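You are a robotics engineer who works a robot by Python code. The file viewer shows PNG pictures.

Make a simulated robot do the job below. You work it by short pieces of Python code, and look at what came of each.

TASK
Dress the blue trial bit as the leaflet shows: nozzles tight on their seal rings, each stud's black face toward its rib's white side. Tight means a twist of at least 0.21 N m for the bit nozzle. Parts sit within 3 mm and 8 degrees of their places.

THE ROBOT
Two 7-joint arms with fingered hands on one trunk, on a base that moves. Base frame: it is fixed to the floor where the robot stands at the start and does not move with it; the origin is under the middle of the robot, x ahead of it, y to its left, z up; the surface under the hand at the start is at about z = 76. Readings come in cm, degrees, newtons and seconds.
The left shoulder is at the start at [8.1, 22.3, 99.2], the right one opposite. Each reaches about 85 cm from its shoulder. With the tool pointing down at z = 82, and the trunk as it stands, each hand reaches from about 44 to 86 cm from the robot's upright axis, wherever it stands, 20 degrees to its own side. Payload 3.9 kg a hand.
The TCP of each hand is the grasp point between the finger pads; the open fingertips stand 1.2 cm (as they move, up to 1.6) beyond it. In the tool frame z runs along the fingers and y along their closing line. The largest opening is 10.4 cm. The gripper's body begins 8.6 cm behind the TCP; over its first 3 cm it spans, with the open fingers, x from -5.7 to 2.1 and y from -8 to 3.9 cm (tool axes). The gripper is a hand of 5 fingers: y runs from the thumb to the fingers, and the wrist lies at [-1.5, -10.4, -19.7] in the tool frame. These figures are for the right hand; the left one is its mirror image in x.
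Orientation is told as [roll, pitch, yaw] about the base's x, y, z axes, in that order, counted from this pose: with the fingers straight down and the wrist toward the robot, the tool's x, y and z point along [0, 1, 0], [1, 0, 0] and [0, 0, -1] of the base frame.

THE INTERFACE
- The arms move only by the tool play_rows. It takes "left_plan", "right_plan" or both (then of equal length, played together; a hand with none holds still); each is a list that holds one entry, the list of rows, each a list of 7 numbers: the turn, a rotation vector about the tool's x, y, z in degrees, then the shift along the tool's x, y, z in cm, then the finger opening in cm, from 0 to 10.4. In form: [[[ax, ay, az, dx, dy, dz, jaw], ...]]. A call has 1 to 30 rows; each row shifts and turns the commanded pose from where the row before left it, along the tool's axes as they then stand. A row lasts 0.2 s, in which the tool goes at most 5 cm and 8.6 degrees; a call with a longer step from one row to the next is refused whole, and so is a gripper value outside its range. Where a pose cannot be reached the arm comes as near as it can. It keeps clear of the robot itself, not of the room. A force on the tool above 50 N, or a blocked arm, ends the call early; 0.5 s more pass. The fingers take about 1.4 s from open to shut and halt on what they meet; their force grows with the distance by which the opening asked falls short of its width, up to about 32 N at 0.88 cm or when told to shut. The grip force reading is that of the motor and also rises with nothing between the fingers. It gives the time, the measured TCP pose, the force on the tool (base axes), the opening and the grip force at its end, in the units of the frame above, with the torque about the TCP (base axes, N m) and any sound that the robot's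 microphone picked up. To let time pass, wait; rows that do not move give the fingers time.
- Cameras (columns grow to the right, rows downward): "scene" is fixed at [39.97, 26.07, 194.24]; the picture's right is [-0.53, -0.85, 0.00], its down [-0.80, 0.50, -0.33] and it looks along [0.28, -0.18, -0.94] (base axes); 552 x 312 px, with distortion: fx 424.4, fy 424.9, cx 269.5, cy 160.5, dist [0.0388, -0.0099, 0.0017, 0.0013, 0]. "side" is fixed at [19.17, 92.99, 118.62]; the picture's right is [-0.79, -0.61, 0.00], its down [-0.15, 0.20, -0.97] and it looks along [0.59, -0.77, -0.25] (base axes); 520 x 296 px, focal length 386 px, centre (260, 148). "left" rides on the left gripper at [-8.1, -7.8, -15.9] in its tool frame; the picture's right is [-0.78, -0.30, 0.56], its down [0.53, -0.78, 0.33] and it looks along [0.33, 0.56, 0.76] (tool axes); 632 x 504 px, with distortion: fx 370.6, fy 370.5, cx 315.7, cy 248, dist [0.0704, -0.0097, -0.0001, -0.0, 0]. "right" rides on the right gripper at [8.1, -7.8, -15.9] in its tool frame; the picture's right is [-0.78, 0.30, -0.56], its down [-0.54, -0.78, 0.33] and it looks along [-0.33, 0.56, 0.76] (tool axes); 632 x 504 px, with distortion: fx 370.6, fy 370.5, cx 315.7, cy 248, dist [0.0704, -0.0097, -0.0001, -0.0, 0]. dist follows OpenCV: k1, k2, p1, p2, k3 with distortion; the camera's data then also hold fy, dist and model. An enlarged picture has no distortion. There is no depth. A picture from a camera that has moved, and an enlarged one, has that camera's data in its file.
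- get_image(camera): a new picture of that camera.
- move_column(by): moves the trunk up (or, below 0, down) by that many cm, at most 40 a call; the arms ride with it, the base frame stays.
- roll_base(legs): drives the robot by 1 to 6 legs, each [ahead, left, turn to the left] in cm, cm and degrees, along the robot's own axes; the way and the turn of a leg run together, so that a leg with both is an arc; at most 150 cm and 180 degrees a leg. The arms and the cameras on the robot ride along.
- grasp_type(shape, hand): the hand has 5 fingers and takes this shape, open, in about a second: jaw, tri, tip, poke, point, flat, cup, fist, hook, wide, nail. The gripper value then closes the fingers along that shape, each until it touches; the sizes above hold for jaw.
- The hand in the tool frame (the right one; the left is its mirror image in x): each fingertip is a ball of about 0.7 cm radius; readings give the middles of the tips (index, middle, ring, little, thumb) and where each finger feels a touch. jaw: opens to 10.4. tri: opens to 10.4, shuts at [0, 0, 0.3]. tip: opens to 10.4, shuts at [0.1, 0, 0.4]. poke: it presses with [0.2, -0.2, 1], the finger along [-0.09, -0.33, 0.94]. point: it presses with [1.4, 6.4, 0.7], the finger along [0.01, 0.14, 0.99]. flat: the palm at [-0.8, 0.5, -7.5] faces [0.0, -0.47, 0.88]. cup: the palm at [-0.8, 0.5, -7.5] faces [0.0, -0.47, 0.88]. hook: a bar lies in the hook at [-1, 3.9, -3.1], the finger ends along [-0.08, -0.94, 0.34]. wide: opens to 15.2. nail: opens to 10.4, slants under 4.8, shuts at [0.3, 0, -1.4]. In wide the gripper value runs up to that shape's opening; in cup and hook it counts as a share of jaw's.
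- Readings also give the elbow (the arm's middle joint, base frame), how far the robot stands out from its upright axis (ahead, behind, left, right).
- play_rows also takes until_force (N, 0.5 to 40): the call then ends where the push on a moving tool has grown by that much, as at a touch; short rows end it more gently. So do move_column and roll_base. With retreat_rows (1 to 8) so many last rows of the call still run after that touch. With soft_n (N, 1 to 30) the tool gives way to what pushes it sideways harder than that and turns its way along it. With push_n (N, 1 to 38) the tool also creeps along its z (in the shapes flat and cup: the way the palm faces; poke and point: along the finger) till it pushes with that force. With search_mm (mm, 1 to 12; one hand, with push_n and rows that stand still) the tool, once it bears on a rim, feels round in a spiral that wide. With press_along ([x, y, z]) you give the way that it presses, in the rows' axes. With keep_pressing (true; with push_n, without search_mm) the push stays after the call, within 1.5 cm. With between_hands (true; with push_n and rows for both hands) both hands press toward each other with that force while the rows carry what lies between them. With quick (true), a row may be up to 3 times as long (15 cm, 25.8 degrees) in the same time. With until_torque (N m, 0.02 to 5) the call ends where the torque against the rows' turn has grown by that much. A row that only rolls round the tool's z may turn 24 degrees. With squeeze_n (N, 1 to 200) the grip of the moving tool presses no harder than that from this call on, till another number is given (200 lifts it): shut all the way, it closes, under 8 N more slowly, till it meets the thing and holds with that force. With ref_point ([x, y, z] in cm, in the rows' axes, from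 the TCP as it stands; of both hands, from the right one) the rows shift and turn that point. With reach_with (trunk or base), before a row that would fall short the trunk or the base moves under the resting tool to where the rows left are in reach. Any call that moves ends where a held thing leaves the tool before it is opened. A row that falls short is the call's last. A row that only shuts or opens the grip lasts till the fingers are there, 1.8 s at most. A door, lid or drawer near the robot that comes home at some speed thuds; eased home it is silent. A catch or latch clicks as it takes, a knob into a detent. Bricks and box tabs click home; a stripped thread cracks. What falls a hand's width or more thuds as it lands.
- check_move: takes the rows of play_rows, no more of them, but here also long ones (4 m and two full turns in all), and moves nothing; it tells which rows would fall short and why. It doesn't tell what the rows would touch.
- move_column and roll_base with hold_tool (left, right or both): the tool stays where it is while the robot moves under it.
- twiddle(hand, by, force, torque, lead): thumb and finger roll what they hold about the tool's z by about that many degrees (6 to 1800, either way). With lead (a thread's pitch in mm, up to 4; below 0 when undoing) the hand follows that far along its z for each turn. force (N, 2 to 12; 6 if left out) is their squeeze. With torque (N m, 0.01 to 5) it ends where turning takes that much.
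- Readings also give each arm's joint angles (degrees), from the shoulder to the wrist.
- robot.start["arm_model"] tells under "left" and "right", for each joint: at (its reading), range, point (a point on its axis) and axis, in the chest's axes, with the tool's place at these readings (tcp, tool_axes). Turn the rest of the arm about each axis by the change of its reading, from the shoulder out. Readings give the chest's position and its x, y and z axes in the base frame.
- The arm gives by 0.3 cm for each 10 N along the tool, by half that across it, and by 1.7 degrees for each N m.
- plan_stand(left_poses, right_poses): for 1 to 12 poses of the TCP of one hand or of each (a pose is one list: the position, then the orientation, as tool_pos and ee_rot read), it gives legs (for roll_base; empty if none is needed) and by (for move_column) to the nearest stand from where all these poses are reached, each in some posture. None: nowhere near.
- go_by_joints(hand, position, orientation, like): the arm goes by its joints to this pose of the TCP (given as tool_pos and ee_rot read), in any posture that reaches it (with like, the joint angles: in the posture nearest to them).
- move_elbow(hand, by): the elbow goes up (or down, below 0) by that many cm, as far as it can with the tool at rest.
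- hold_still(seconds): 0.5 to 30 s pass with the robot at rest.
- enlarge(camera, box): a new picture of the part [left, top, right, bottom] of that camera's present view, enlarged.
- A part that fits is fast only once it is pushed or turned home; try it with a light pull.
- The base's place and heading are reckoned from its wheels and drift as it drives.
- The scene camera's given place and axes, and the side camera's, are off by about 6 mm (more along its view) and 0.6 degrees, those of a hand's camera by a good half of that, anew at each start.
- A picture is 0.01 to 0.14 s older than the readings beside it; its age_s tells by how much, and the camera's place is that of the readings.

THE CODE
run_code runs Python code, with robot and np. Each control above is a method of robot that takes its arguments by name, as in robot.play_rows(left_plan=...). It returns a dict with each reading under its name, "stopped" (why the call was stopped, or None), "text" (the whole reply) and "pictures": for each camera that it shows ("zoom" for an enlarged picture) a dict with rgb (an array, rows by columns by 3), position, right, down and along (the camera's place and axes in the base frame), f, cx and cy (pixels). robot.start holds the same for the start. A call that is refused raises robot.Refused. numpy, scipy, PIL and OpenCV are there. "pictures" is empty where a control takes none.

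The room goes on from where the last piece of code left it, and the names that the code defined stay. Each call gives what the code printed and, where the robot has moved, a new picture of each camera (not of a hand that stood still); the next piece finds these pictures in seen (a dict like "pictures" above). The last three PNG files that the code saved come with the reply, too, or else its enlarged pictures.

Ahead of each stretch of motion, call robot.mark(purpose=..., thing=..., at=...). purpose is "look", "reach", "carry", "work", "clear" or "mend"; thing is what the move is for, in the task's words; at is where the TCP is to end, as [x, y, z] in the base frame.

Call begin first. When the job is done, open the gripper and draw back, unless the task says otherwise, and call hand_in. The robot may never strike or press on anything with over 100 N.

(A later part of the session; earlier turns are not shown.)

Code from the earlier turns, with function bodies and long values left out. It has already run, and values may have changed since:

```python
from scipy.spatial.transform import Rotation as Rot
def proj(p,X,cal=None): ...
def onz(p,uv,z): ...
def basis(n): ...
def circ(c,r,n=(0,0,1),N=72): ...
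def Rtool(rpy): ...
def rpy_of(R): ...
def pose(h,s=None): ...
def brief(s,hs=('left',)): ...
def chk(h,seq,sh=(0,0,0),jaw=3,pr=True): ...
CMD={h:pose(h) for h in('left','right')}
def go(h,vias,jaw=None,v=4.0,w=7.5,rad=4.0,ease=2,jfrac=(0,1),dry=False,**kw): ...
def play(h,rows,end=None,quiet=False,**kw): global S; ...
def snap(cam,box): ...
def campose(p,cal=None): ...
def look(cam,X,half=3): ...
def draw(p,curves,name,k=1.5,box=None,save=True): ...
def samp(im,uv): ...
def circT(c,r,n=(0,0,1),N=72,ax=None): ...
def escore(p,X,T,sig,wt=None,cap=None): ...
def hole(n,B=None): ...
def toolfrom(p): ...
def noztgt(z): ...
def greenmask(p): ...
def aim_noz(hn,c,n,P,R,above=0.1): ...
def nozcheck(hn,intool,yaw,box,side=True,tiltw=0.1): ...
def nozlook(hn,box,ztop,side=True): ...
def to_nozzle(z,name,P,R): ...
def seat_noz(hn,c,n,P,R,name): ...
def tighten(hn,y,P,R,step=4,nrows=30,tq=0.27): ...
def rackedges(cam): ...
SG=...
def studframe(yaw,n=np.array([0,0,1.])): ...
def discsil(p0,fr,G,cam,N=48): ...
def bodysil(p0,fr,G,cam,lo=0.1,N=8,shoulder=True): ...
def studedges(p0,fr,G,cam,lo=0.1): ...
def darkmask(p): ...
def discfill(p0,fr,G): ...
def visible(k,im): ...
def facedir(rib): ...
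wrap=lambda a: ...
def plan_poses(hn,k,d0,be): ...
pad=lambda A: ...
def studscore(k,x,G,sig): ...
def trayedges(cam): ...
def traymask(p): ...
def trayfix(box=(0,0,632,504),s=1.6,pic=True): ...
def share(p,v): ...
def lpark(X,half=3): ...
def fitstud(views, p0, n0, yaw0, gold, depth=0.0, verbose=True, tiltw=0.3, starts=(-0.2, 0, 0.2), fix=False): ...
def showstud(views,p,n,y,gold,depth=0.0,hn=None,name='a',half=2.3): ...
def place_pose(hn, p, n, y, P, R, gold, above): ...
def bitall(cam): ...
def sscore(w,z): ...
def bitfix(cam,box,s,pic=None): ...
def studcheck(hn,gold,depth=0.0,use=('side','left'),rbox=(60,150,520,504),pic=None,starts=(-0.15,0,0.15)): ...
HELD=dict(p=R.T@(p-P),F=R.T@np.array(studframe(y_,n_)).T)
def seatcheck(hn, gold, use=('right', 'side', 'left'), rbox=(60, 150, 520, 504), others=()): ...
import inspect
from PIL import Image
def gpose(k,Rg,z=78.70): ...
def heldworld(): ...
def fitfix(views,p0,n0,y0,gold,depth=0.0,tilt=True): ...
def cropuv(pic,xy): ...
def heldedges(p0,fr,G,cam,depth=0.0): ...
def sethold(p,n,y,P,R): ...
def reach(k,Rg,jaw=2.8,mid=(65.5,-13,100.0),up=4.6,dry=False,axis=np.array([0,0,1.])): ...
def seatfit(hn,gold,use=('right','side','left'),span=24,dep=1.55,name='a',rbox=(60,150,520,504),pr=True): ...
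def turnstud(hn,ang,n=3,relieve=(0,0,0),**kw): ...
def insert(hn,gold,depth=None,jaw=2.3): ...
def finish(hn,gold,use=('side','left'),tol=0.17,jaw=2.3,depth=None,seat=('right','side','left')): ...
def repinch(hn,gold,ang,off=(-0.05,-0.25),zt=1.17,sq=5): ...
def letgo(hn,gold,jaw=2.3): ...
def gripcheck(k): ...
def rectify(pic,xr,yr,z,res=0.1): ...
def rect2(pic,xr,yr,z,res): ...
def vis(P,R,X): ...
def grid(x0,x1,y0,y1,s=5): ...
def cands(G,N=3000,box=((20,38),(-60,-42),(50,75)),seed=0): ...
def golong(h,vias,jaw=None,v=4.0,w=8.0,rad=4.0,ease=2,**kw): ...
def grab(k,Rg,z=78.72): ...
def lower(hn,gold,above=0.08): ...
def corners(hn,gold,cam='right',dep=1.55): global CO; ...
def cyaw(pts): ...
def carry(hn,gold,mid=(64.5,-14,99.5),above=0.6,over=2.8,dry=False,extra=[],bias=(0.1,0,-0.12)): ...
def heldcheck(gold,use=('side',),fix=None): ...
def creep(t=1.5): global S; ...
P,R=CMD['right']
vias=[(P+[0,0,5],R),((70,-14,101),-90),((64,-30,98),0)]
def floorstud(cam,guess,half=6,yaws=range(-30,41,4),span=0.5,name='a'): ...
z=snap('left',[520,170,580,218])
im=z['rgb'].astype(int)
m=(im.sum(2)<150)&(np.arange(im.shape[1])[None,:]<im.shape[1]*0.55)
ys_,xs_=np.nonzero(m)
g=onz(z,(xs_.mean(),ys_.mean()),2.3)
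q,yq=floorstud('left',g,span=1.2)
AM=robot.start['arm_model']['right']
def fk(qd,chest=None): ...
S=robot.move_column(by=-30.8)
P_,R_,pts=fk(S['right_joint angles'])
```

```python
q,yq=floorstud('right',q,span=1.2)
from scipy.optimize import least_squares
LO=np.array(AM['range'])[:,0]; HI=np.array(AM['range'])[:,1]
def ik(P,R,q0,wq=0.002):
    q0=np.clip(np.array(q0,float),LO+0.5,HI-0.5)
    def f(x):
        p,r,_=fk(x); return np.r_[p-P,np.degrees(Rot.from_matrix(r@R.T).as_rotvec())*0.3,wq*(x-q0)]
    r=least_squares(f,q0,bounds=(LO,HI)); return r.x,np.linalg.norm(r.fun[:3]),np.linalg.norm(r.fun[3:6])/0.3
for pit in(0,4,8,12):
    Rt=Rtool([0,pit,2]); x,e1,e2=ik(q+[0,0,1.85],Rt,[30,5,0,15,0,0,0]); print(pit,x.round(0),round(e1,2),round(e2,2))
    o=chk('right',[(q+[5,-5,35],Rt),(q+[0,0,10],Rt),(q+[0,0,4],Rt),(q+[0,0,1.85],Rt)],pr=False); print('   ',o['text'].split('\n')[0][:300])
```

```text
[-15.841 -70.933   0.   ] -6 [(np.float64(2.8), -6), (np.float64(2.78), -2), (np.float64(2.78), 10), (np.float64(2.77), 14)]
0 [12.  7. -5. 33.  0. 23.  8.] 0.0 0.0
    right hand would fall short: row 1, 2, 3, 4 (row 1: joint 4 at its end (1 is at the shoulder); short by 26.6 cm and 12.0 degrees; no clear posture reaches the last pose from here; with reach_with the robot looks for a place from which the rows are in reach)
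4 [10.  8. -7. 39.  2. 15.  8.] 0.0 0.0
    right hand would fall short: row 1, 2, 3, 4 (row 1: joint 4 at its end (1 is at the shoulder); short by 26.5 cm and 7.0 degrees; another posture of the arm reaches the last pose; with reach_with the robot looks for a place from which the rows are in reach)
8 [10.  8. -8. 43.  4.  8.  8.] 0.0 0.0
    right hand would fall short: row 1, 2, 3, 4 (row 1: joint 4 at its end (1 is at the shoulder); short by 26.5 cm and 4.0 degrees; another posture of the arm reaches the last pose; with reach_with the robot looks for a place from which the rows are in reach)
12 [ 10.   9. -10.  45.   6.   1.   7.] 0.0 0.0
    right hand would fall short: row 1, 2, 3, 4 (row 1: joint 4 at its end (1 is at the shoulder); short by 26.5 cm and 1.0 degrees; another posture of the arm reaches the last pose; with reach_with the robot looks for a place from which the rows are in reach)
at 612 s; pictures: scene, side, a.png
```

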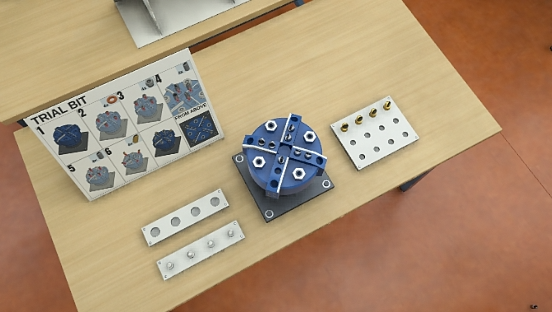

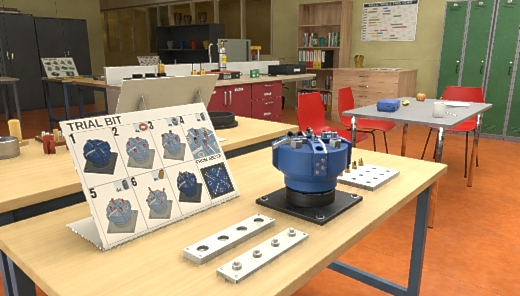

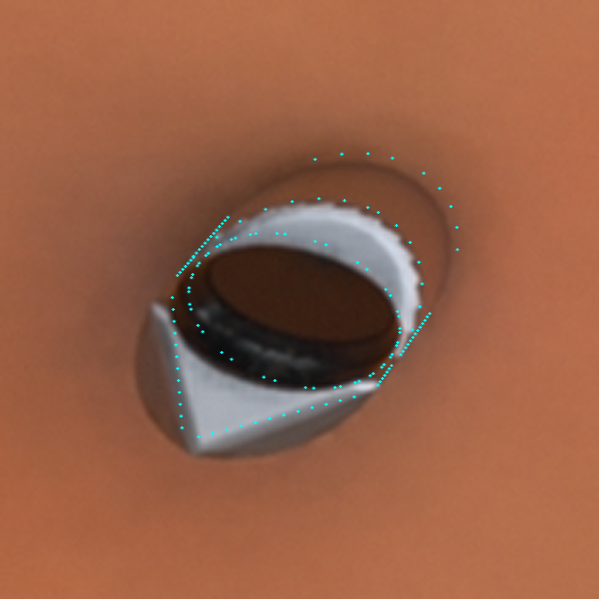

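```python
q=np.array([-15.95,-71.0,0]); Ph=q+[0.5,-1,14]; Rh=Rtool([0,5,2])
x,e1,e2=ik(Ph,Rh,[10,8,-7,39,2,15,8]); print(x.round(0),e1,e2)
robot.mark(purpose='mend',thing='dropped grey stud',at=[-15.95,-71.0,1.9])
S=robot.go_by_joints(hand='right',position=[float(a) for a in Ph],orientation=[0,5,2],like=[float(a) for a in x]); brief(S,('right',)); print(S['right_joint angles'],S['trunk travel left (down, up)'])
CMD['right']=pose('right')
q,yq=floorstud('right',q,half=3.5,span=0.8,yaws=range(-20,25,3))
for pit in(0,2,4,6): print(pit,end=''); chk('right',[(q+[0,0,6],Rtool([0,pit,yq])),(q+[0,0,1.8],Rtool([0,pit,yq]))])
```

```text
[-12.  13.  -3.  87.   3. -11.   9.] 0.000830120485205727 0.002786011729514243
t=616.6 stopped=None
 right P=[-15.56, -71.97, 13.94] rpy=[0.0, 4.9, 1.8] F=[0.3, 0.6, -0.5] T=[0.03, 0.0, -0.03] open=3.32 grip=0.0 
[-12.9, 12.6, -2.8, 87.4, 4.0, -11.0, 8.5] [0.0, 39.1]
[-16.03 -71.     0.  ] 1 [(np.float64(3.54), 1), (np.float64(3.35), -2), (np.float64(3.33), 4), (np.float64(3.12), 7)]
0   right hand would fall short: row 1, 2 (row 1: the arm would meet the robot's body; short by 0.5 cm and 0.0 degrees; no clear posture reaches the last pose from here; with reach_with the robot looks fo
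2   right hand would fall short: row 2 (row 2: the arm would meet the robot's body; short by 3.9 cm and 0.0 degrees; no clear posture reaches the last pose from here; with reach_with the robot looks for a
4   every row is in reach
6   every row is in reach
at 617 s; pictures: scene, right, side, a.png
```

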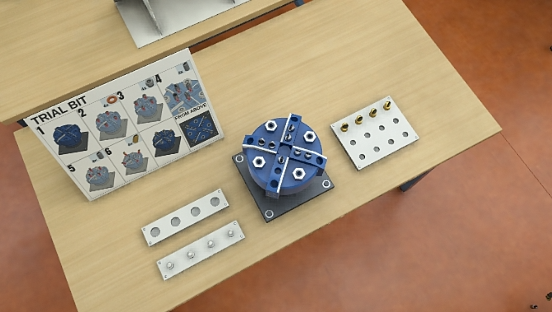

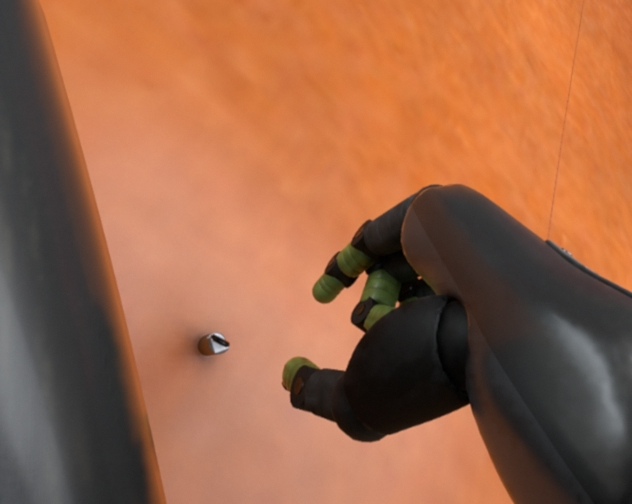

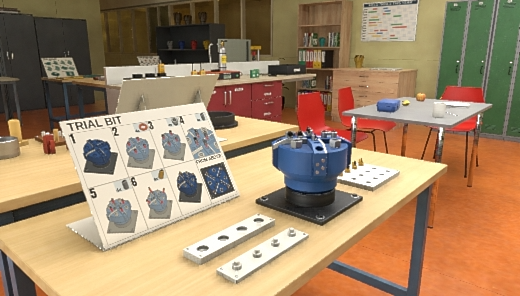

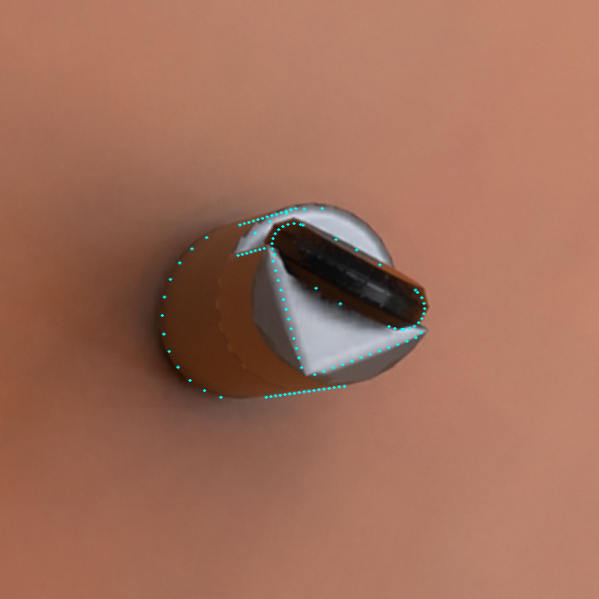

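```python
def Rfl(pit,rol,yw): return Rot.from_euler('x',rol,degrees=True).as_matrix()@Rtool([0,pit,yw])
def fpose(q,R,hc=1.42): return q+[0,0,hc]-R@np.array([-0.14,-0.08,0.38])
good=None
for pit,rol in((0,3),(0,4),(0,5),(1,4),(1,5),(2,4),(4,0)):
    Rf=Rfl(pit,rol,yq); o=chk('right',[(fpose(q,Rf)+[0,0,3.3],Rf),(fpose(q,Rf)+[-0.3,0.3,-0.2],Rf)],pr=False); t=o['text'].split('\n')[0]; print(pit,rol,t[:120])
    if good is None and t.startswith('every'): good=Rf
Rf=good; print(rpy_of(Rf),fpose(q,Rf))
go('right',[(fpose(q,Rf)+[0,0,3.3],Rf)],v=2.5,until_force=6)
def floorfit(q,yq,name='a'):
    z=look('right',q+[0,0,1.6],2.8); up=np.array([0,0,1.])
    p,n,y=fitstud([(z,1)],q+[0,0,0.8],up,yq,False,0,tiltw=300,starts=(-0.3,0,0.3)); showstud([(z,1)],p,n,y,False,0,None,name=name,half=2.8)
    P,R=toolfrom(z); print('foot',p-up*0.8,'yaw',round(y,1),'tool',P,'| axis at pad height in tool',R.T@(p+up*0.62-P)); return p-up*0.8,y,P,R
q2,y2,P,R=floorfit(q,yq)
```

```text
0 3 every row is in reach
0 4 every row is in reach
0 5 every row is in reach
1 4 every row is in reach
1 5 every row is in reach
2 4 every row is in reach
4 0 right hand would fall short: row 2 (row 2: the arm would meet the robot's body; short by 2.7 cm and 0.0 degrees; no clea
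[ 3.    -0.052  0.999] [-15.952 -70.879   1.807]
t=620.7 stopped=None
 right P=[-15.85, -70.88, 5.11] rpy=[2.7, 0.0, 1.4] F=[0.5, 0.1, 0.3] T=[-0.01, -0.01, 0.01] open=3.32 grip=0.1 {"right joints allow a turn about the tool's z of": [0.0, -240.0]}
  err [ 0.102 -0.001  0.003] [-0.301  0.046  0.401]
   [-16.051 -70.81    0.931] [0.001 0.003 1.   ] 2.4 -116.4
   [-15.973 -70.899   0.766] [-0. -0.  1.] 0.7 -120.6
   [-16.049 -71.152   0.686] [-0.001 -0.001  1.   ] 1.8 -122.6
foot [-16.049 -71.152  -0.114] yaw 1.8 tool [-15.942 -70.716   4.93 ] | axis at pad height in tool [-0.621 -0.121  3.596]
at 621 s; pictures: scene, right, side, a.png
```

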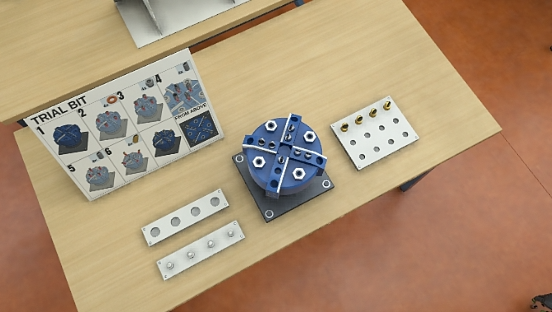

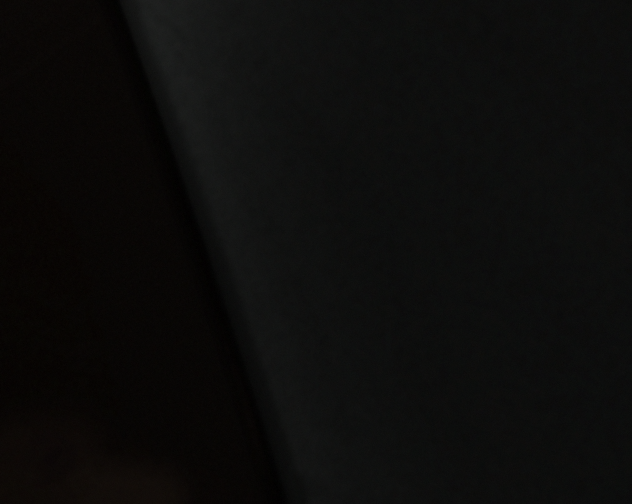

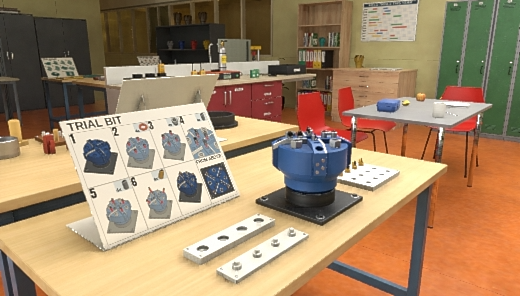

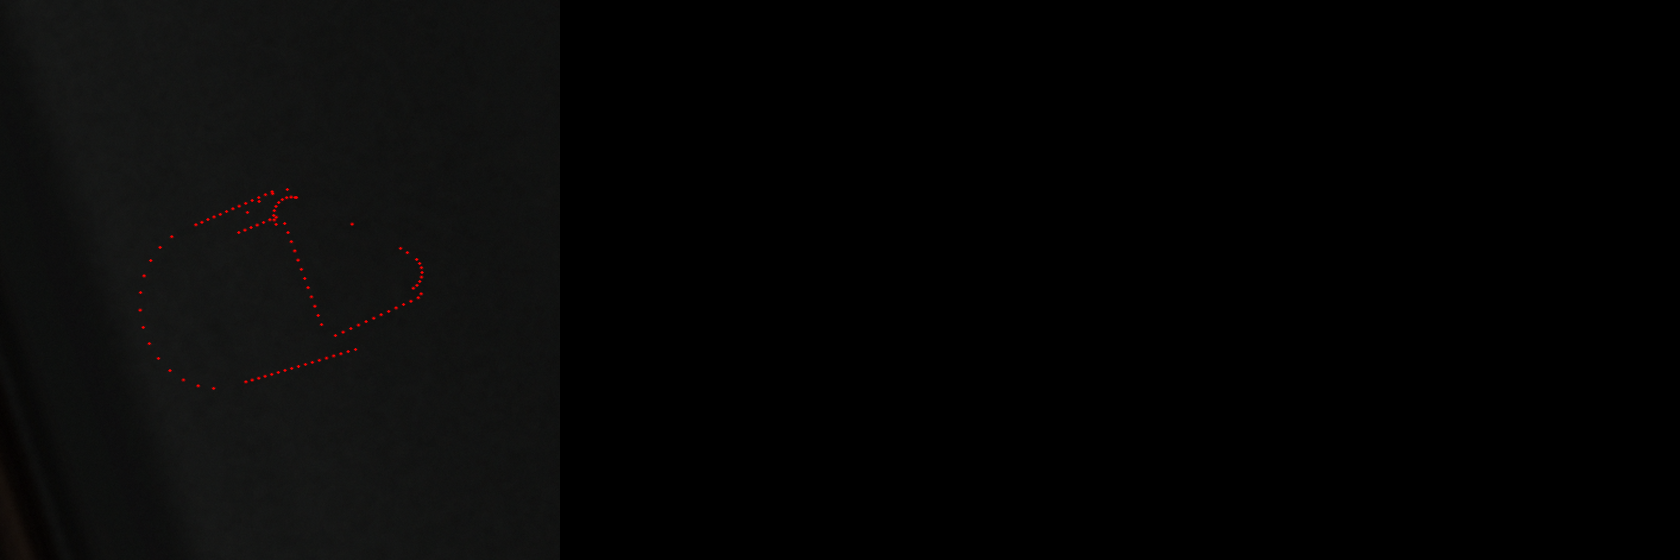

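```python
cp=np.array(S['chest position'])+[-5,2.5,0]; ch0=S['chest position']; S['chest position']=list(cp)
x,e1,e2=ik(fpose(q,Rf),Rf,S['right_joint angles']); S['chest position']=ch0; print(x.round(0),e1,e2)
if e1<0.02:
    S=robot.roll_base(legs=[[-5,2.5,0]],hold_tool='right'); brief(S,('right',)); print(S['robot x, y, heading'],S['right_joint angles'])
    CMD['right']=pose('right')
    q2,y2,P,R=floorfit(q,yq)
```

```text
[ 17.  12. -15.  31.   4.  21.  17.] 0.0011968229694519334 0.003422768401607237
t=622.5 stopped=None
 right P=[-15.76, -70.8, 5.06] rpy=[2.8, 0.1, 1.4] F=[0.2, 0.5, 0.8] T=[0.03, 0.0, -0.02] open=3.32 grip=0.1 
[-43.59, -42.94, 1.3] [7.6, 14.9, -12.2, 52.2, 6.5, 9.9, 14.0]
   [-15.798 -71.109   0.829] [ 0.    -0.002  1.   ] 0.4 -489.2
   [-16.007 -70.891   1.243] [-0.003 -0.001  1.   ] 2.6 -531.7
   [-16.081 -70.817   1.429] [-0.004 -0.     1.   ] 3.7 -527.1
foot [-16.007 -70.891   0.443] yaw 2.6 tool [-15.755 -70.717   4.812] | axis at pad height in tool [-0.317 -0.256  2.937]
at 623 s; pictures: scene, left, side, a.png
```

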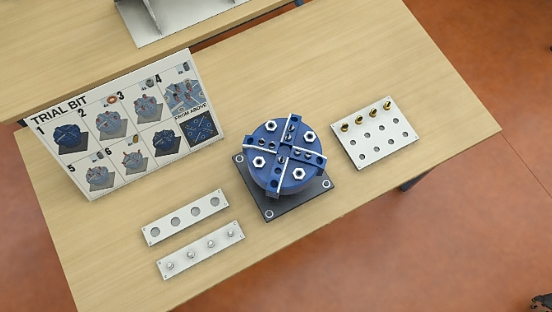

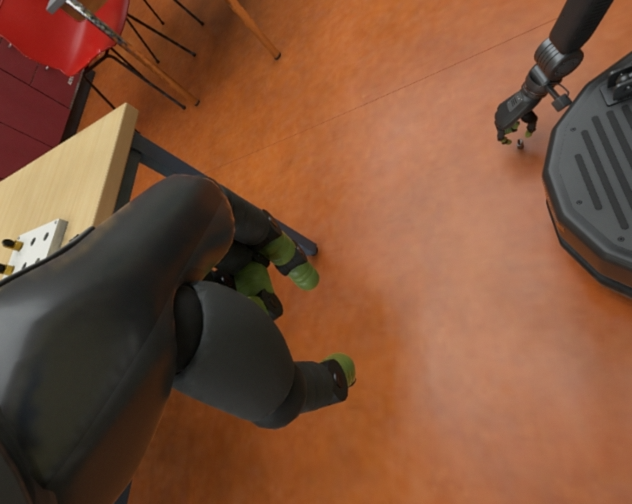

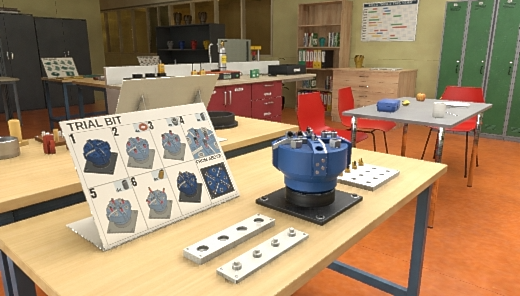

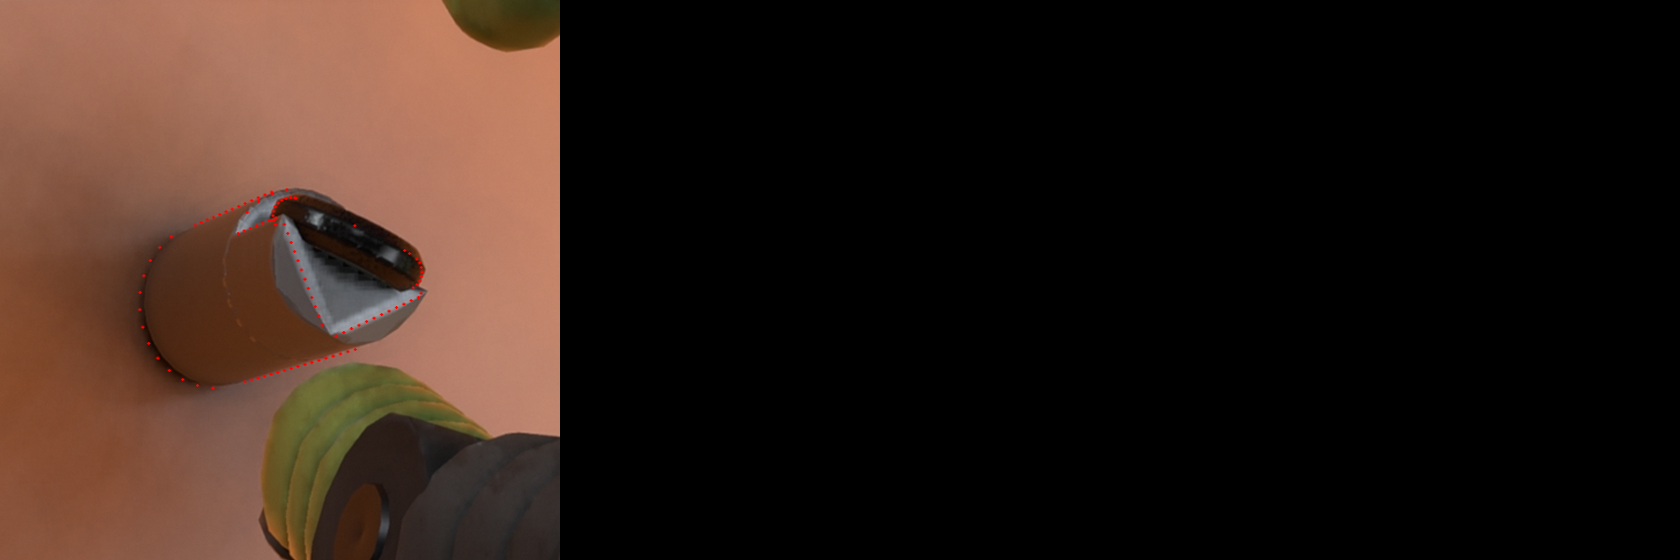

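```python
def leftrel(q2,y2,P,R,name='a'):
    zl=look('left',q2+[0,0,3],7); cl=campose(zl)[1]; zr=look('right',q2+[0,0,1.6],2.8); cr=campose(zr)[1]
    tips=[P+R@np.array(S['right_fingertips'][i]) for i in(0,4)]
    E=[circT(t,0.7,(cl-t)/np.linalg.norm(cl-t),40) for t in tips]; X=np.vstack([e[0] for e in E]); T=np.vstack([e[1] for e in E]); W=np.concatenate([(e[2]@(R[:,2])>-0.05)*1.0 for e in E])
    e1,e2,_=basis((cl-P)/np.linalg.norm(cl-P)); g=np.arange(-1.2,1.2,0.03)
    s,a,b_=max((escore(zl,X+a*e1+b_*e2,T,1.0,W),a,b_) for a in g for b_ in g); off=a*e1+b_*e2; print('tips offset',off)
    d=(q2+[0,0,1.8]-cr); d/=-d[2]; out=[]
    for dz in np.arange(-0.5,1.3,0.05):
        Xs,Ts,Ws=heldedges(q2+d*dz+[0,0,0.8],studframe(y2),SG[False],cl,0); Ws=Ws*samp(greenmask(zl),proj(zl,Xs+off))
        v_=np.cross(d,cl-P); v_/=np.linalg.norm(v_)
        out.append(max((escore(zl,Xs+off+v_*c,Ts,1.0,Ws)/Ws.sum(),dz,c) for c in np.arange(-0.3,0.31,0.03)))
    s,dz,c=max(out); q3=q2+d*dz; print([(round(a,2),round(b,2),round(c,2)) for a,b,c in sorted(out)[::-1][:4]],'foot',q3)
    Xs,Ts,Ws=heldedges(q3+[0,0,0.8],studframe(y2),SG[False],cl,0); u=proj(zl,q3+[0,0,3]+off); h=5*zl['f']/np.linalg.norm(cl-P)
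    pic2=dict(zl); pic2['rgb']=(255*(zl['rgb']/255.)**0.7).astype(np.uint8)
    draw(pic2,[(X[W>0]+off,(255,0,0)),(Xs[Ws>0][::2]+off+v_*c,(0,255,255))],name,450/h,box=[u[0]-h,u[1]-h,u[0]+h,u[1]+h]); return q3
q3=leftrel(q2,y2,P,R)
```

```text
tips offset [ 0.122 -0.247  0.168]
[(np.float64(3.72), np.float64(0.5), np.float64(-0.3)), (np.float64(3.69), np.float64(0.45), np.float64(-0.3)), (np.float64(3.59), np.float64(0.55), np.float64(-0.3)), (np.float64(3.57), np.float64(0.4), np.float64(-0.3))] foot [-15.813 -71.088  -0.057]
at 623 s; pictures: a.png
```

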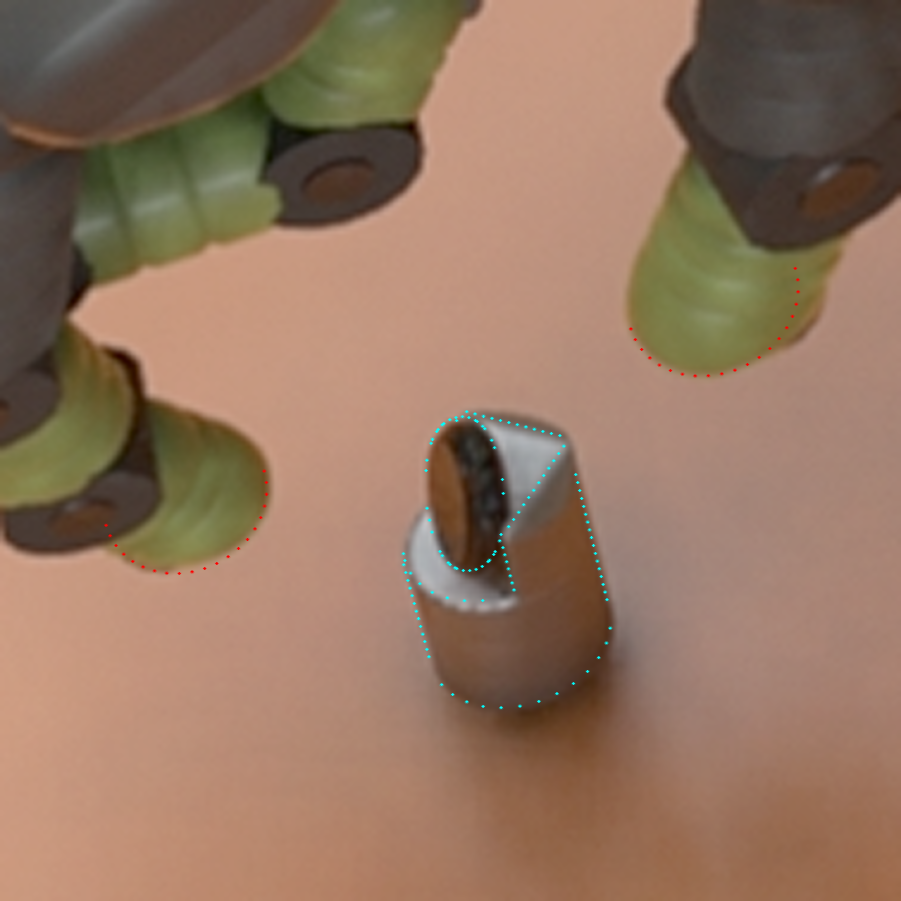

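```python
qf=np.array([-15.79,-71.11,-0.12]); yq=1.5; Rf=Rfl(0,2,yq)
def fpose(q,R,hc=1.42): return q+[0,0,hc]-R@np.array([-0.2,-0.03,0.38])
CMD['right']=(P,R); print(S['right_fingertips'][0],S['right_fingertips'][4],fpose(qf,Rf))
go('right',[(fpose(qf,Rf)+[0,0,0.1],Rf)],jaw=2.8,v=1.0,ease=1,dry=True)
zprev=pose('right')[0][2]-P[2]
go('right',[(fpose(qf,Rf)+[0,0,0.1],Rf)],jaw=2.8,v=1.0,ease=1,until_force=4)
q2,y2,P,R=floorfit(qf,yq,'b')
cr=campose(look('right',qf,3))[1]; d=q2+[0,0,1.8]-cr; q2=q2+d*(qf[2]-q2[2])/d[2]; print('on floor',q2)
q3=leftrel(q2,y2,P,R); print(fpose(q2,Rf)-P,S['right_fingertips'][0],S['right_fingertips'][4])
```

```text
[0.01, 2.19, 0.46] [0.04, -2.42, 0.33] [-15.765 -70.923   1.687]
5 rows; every row is in reach
t=625.0 stopped=None
 right P=[-15.85, -70.98, 1.92] rpy=[2.0, 0.0, 1.4] F=[-0.9, -0.7, -0.1] T=[0.0, 0.02, 0.01] open=2.88 grip=0.0 {"right joints allow a turn about the tool's z of": [20.0, -40.0]}
  err [-0.085 -0.057  0.133] [-0.001  0.052 -0.099]
   [-15.944 -71.069   0.908] [0.005 0.002 1.   ] 0.2 -532.9
   [-15.862 -71.148   0.733] [0.    0.001 1.   ] -0.9 -499.2
   [-15.594 -71.424   0.238] [0.001 0.001 1.   ] -3.4 -452.0
foot [-15.944 -71.069   0.108] yaw 0.2 tool [-15.947 -70.752   1.903] | axis at pad height in tool [-0.331 -0.006  0.362]
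on floor [-15.836 -71.178  -0.12 ]
tips offset [-0.923 -0.773  0.531]
[(np.float64(1.77), np.float64(1.25), np.float64(0.27)), (np.float64(1.77), np.float64(1.2), np.float64(0.3)), (np.float64(1.73), np.float64(1.15), np.float64(0.27)), (np.float64(1.67), np.float64(1.1), np.float64(0.3))] foot [-15.245 -71.777  -1.37 ]
[ 0.135 -0.239 -0.216] [-0.03, 2.06, 0.36] [0.01, -2.18, 0.29]
at 625 s; pictures: scene, right, side, b.png, a.png
```

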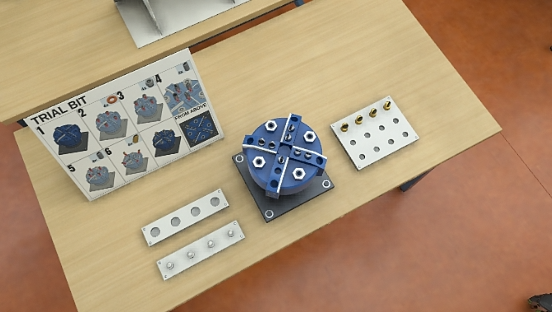

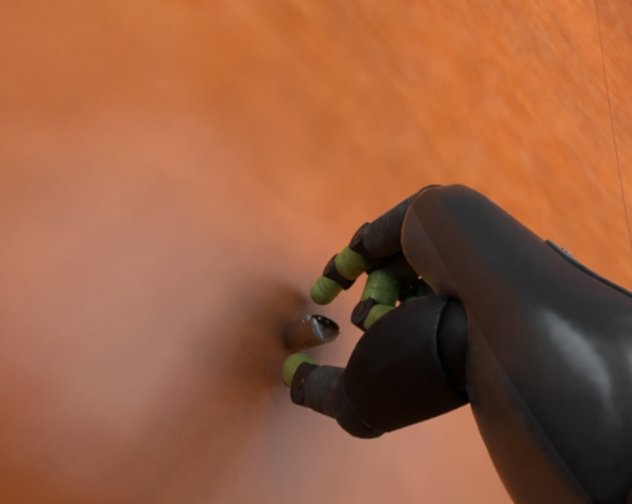

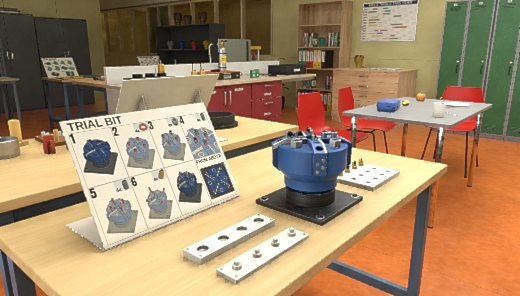

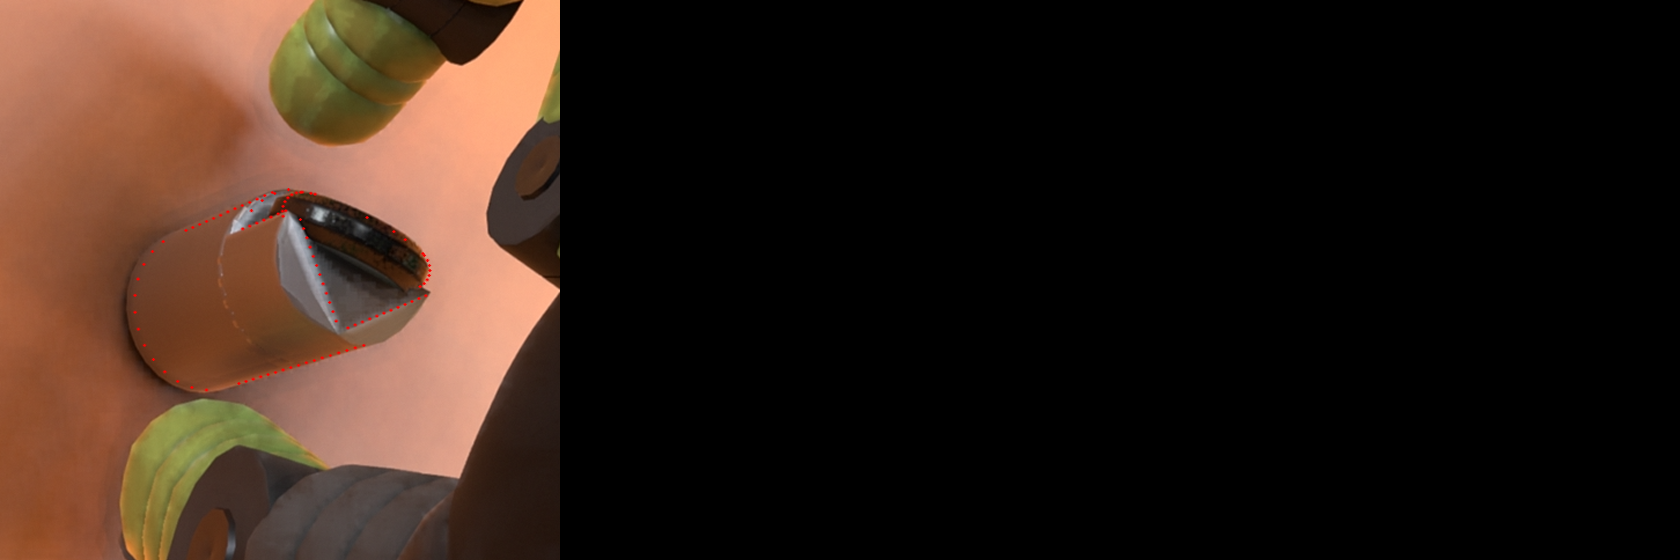

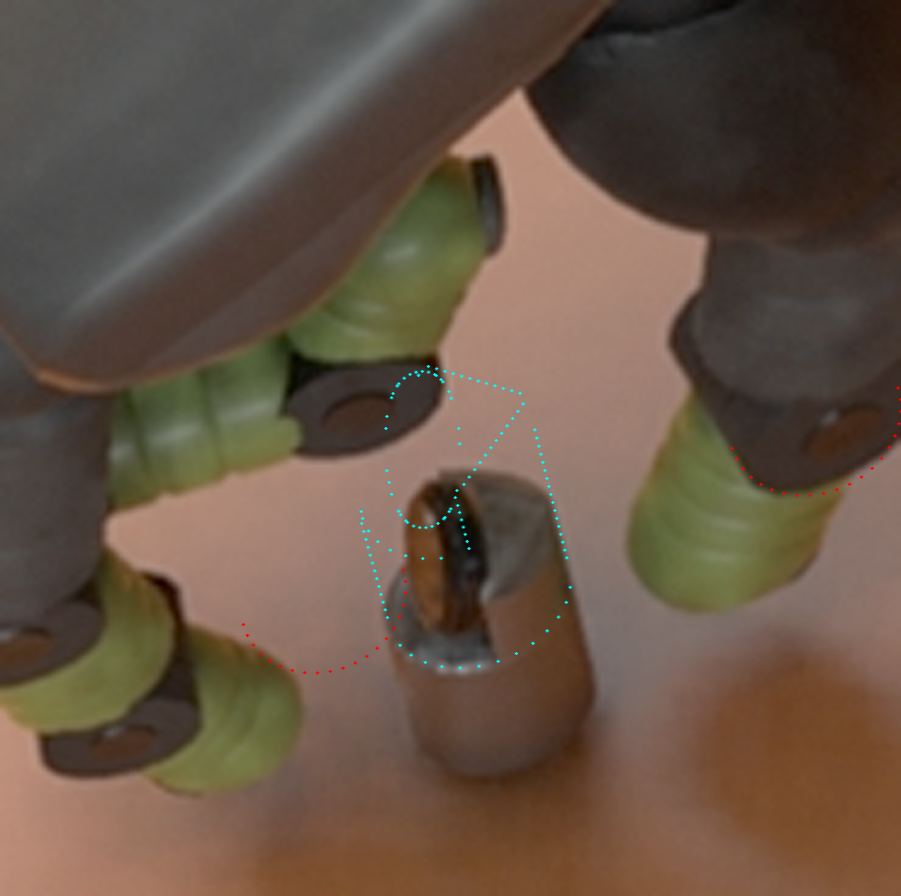

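```python
src=inspect.getsource(leftrel).replace("g=np.arange(-1.2,1.2,0.03)","g=np.arange(-0.36,0.37,0.02); X=X+OFF0").replace("off=a*e1+b_*e2; print","X=X-OFF0; off=OFF0+a*e1+b_*e2; print").replace("np.arange(-0.5,1.3,0.05)","np.arange(-0.9,0.9,0.05)").replace("np.arange(-0.3,0.31,0.03)","np.arange(-0.6,0.61,0.03)")
exec(src); OFF0=np.array([0.122,-0.247,0.168])
q3=leftrel(q2,y2,P,R)
# the same for the right camera: where do the pads lie against their readings?
zr=look('right',q2+[0,0,1.6],3.6); cr=campose(zr)[1]; cur=[]
for i in(0,4):
    t=P+R@np.array(S['right_fingertips'][i]); cur.append((circ(t,0.7,(cr-t)/np.linalg.norm(cr-t),40),(255,0,0)))
    t=t+R@[-0.2,0,-0.1]; cur.append((circ(t,0.7,(cr-t)/np.linalg.norm(cr-t),40),(0,255,255)))
draw(zr,cur,'b',1.6)
```

```text
tips offset [ 0.121 -0.164  0.112]
[(np.float64(3.12), np.float64(-0.45), np.float64(-0.3)), (np.float64(3.08), np.float64(-0.4), np.float64(-0.3)), (np.float64(3.02), np.float64(-0.5), np.float64(-0.27)), (np.float64(2.92), np.float64(-0.35), np.float64(-0.36))] foot [-16.049 -70.963   0.33 ]
at 625 s; pictures: a.png, b.png
```

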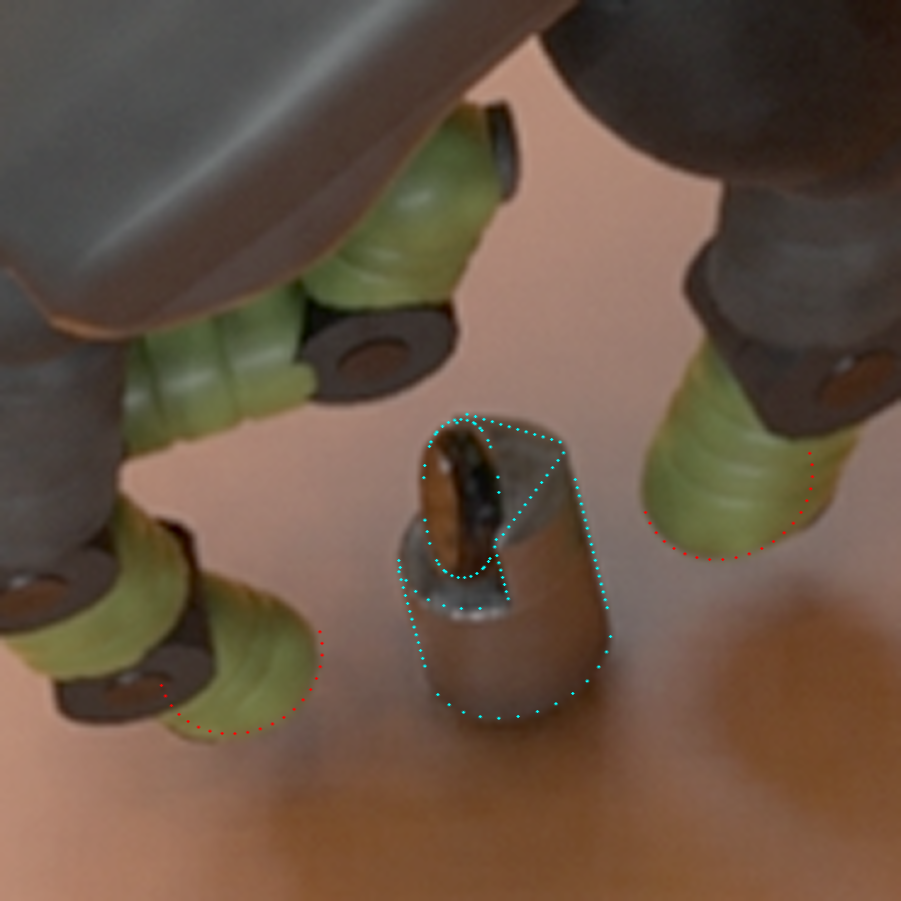

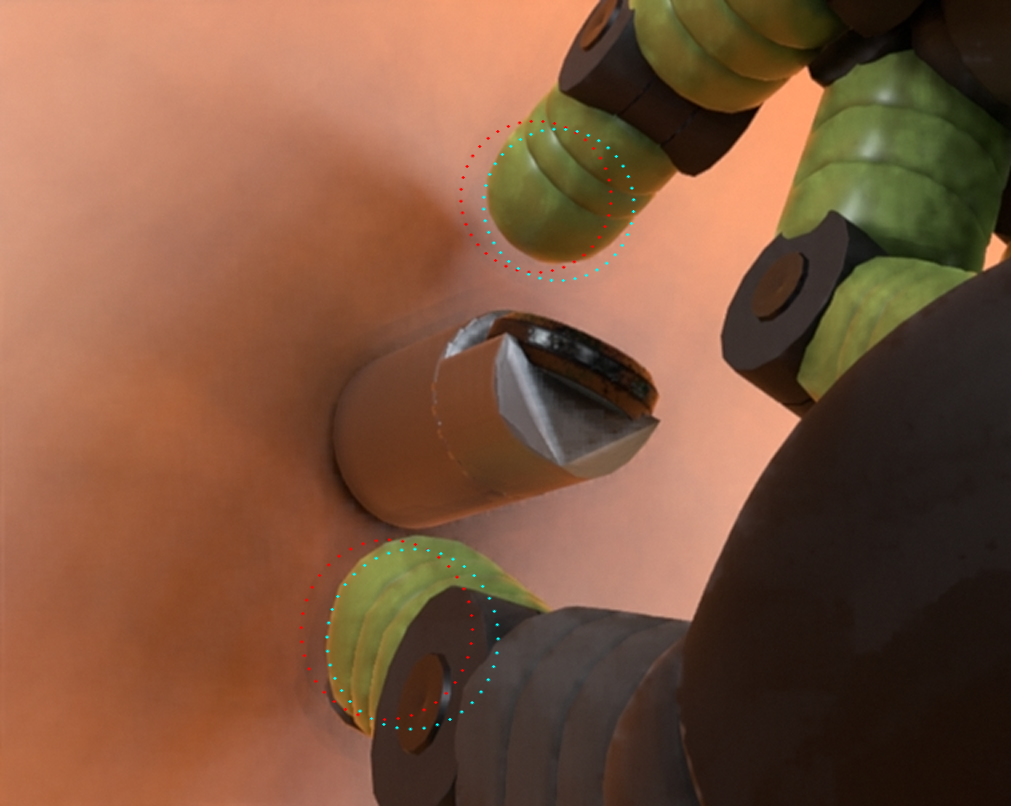

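```python
play('right',[[0,0,0,-0.1,-0.07,0.04,2.8],[0,0,0,0,0,0,2.4]])
play('right',[[0,0,0,0,0,0,0]]*3,squeeze_n=8); print(S['right_fingertips'][0],S['right_fingertips'][4])
q2,y2,P,R=floorfit(np.array([-15.94,-71.07,0.08]),0.5,'b')
Image.fromarray(look('left',q2+[0,0,3],7)['rgb']).save('a.png')
```

```text
t=626.0 stopped=None
 right P=[-15.86, -71.07, 2.15] rpy=[2.0, 0.0, 1.4] F=[0.5, -0.2, -0.2] T=[0.0, 0.04, -0.03] open=2.32 grip=0.1 {"right joints allow a turn about the tool's z of": [20.0, -40.0]}
t=627.7 stopped=None
 right P=[-15.86, -71.05, 2.13] rpy=[2.0, 0.0, 1.4] F=[-1.7, 0.3, 0.3] T=[0.01, -0.02, 0.0] open=1.01 grip=7.5 {"right joints allow a turn about the tool's z of": [20.0, -40.0]}
[0.15, 1.19, 0.37] [-0.05, -1.35, 0.28]
   [-15.545 -71.1     0.926] [0.006 0.004 1.   ] 3.0 -477.2
   [-15.576 -71.073   0.992] [0.005 0.005 1.   ] 2.5 -475.7
   [-15.652 -71.265   0.71 ] [-0.    -0.001  1.   ] 3.6 -362.2
foot [-15.545 -71.1     0.126] yaw 3.0 tool [-15.684 -71.028   2.056] | axis at pad height in tool [-0.095  0.137  0.507]
at 628 s; pictures: scene, right, side, b.png, a.png
```

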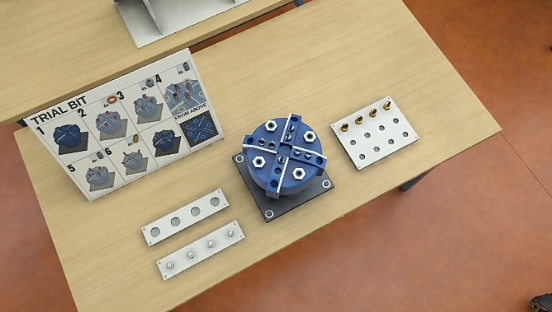

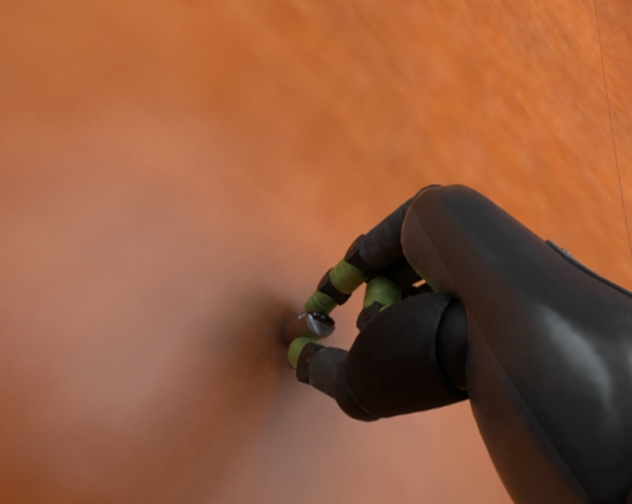

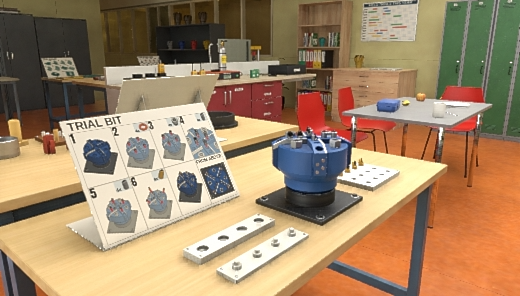

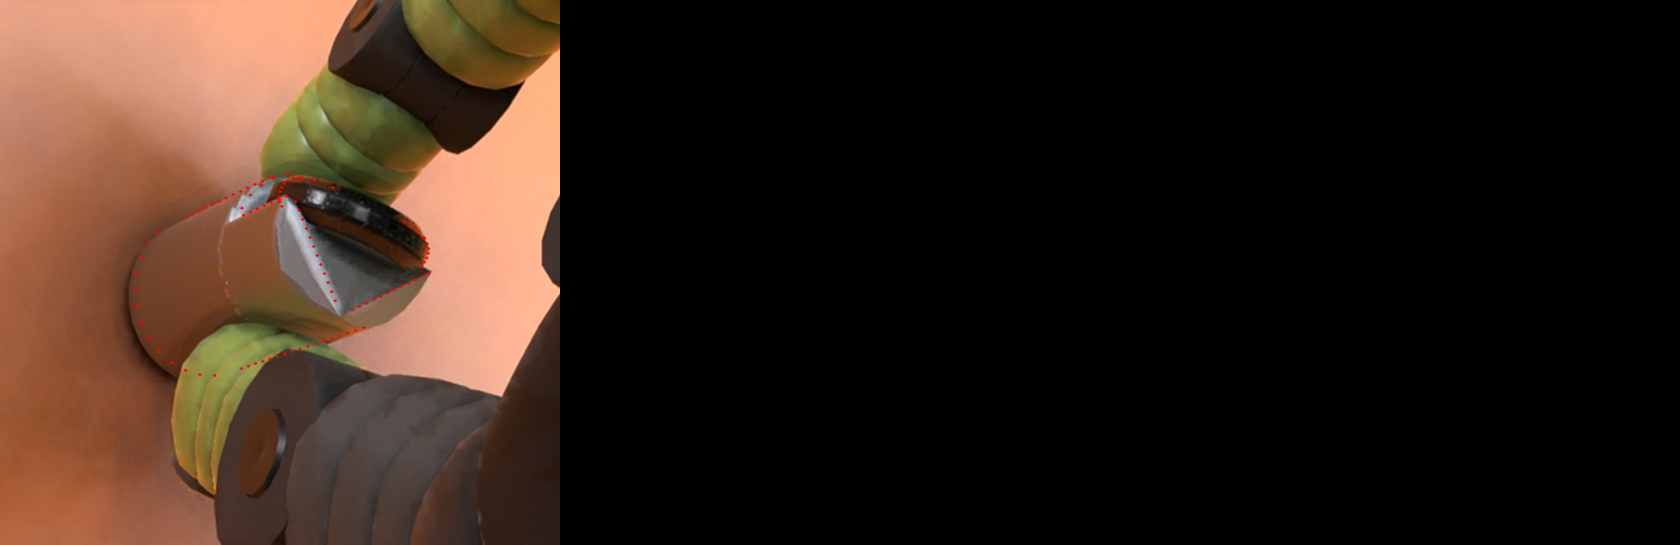

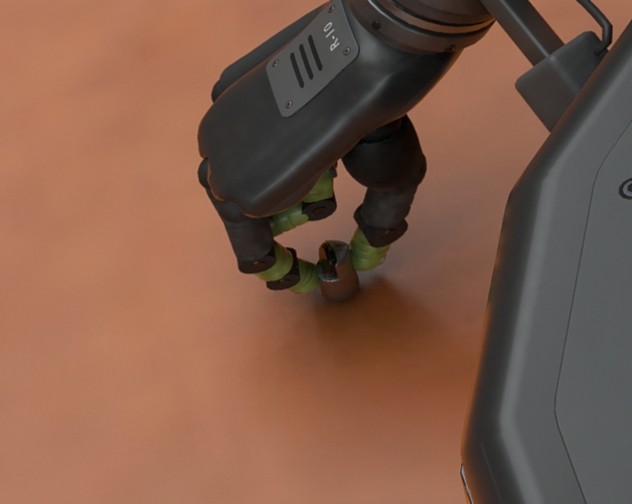

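```python
robot.mark(purpose='mend',thing='dropped grey stud',at=[66.1,7.0,96.1])
HELD['p']=R.T@(q2+[0,0,0.8]-P); HELD['F']=R.T@np.array(studframe(y2)).T; print(HELD['p'])
play('right',[[0,0,0,0,0,-0.7,0]]*3+[[0]*7])
creep(3); Z0=robot.enlarge(camera='right',box=[265,290,355,362])['pictures']['zoom']['rgb']
```

```text
[-0.118  0.135  1.127]
t=628.9 stopped=None
 right P=[-15.8, -71.22, 4.24] rpy=[2.0, 0.0, 1.4] F=[-0.1, -0.6, -1.0] T=[-0.03, 0.04, 0.02] open=1.01 grip=7.4 {"right joints allow a turn about the tool's z of": [20.0, -100.0]}
t=631.9 stopped=None
 right P=[-15.79, -71.19, 4.23] rpy=[2.0, 0.0, 1.4] F=[0.2, -0.2, -0.2] T=[0.03, -0.03, -0.04] open=1.09 grip=8.4
at 632 s; pictures: scene, right, side, a.png
```

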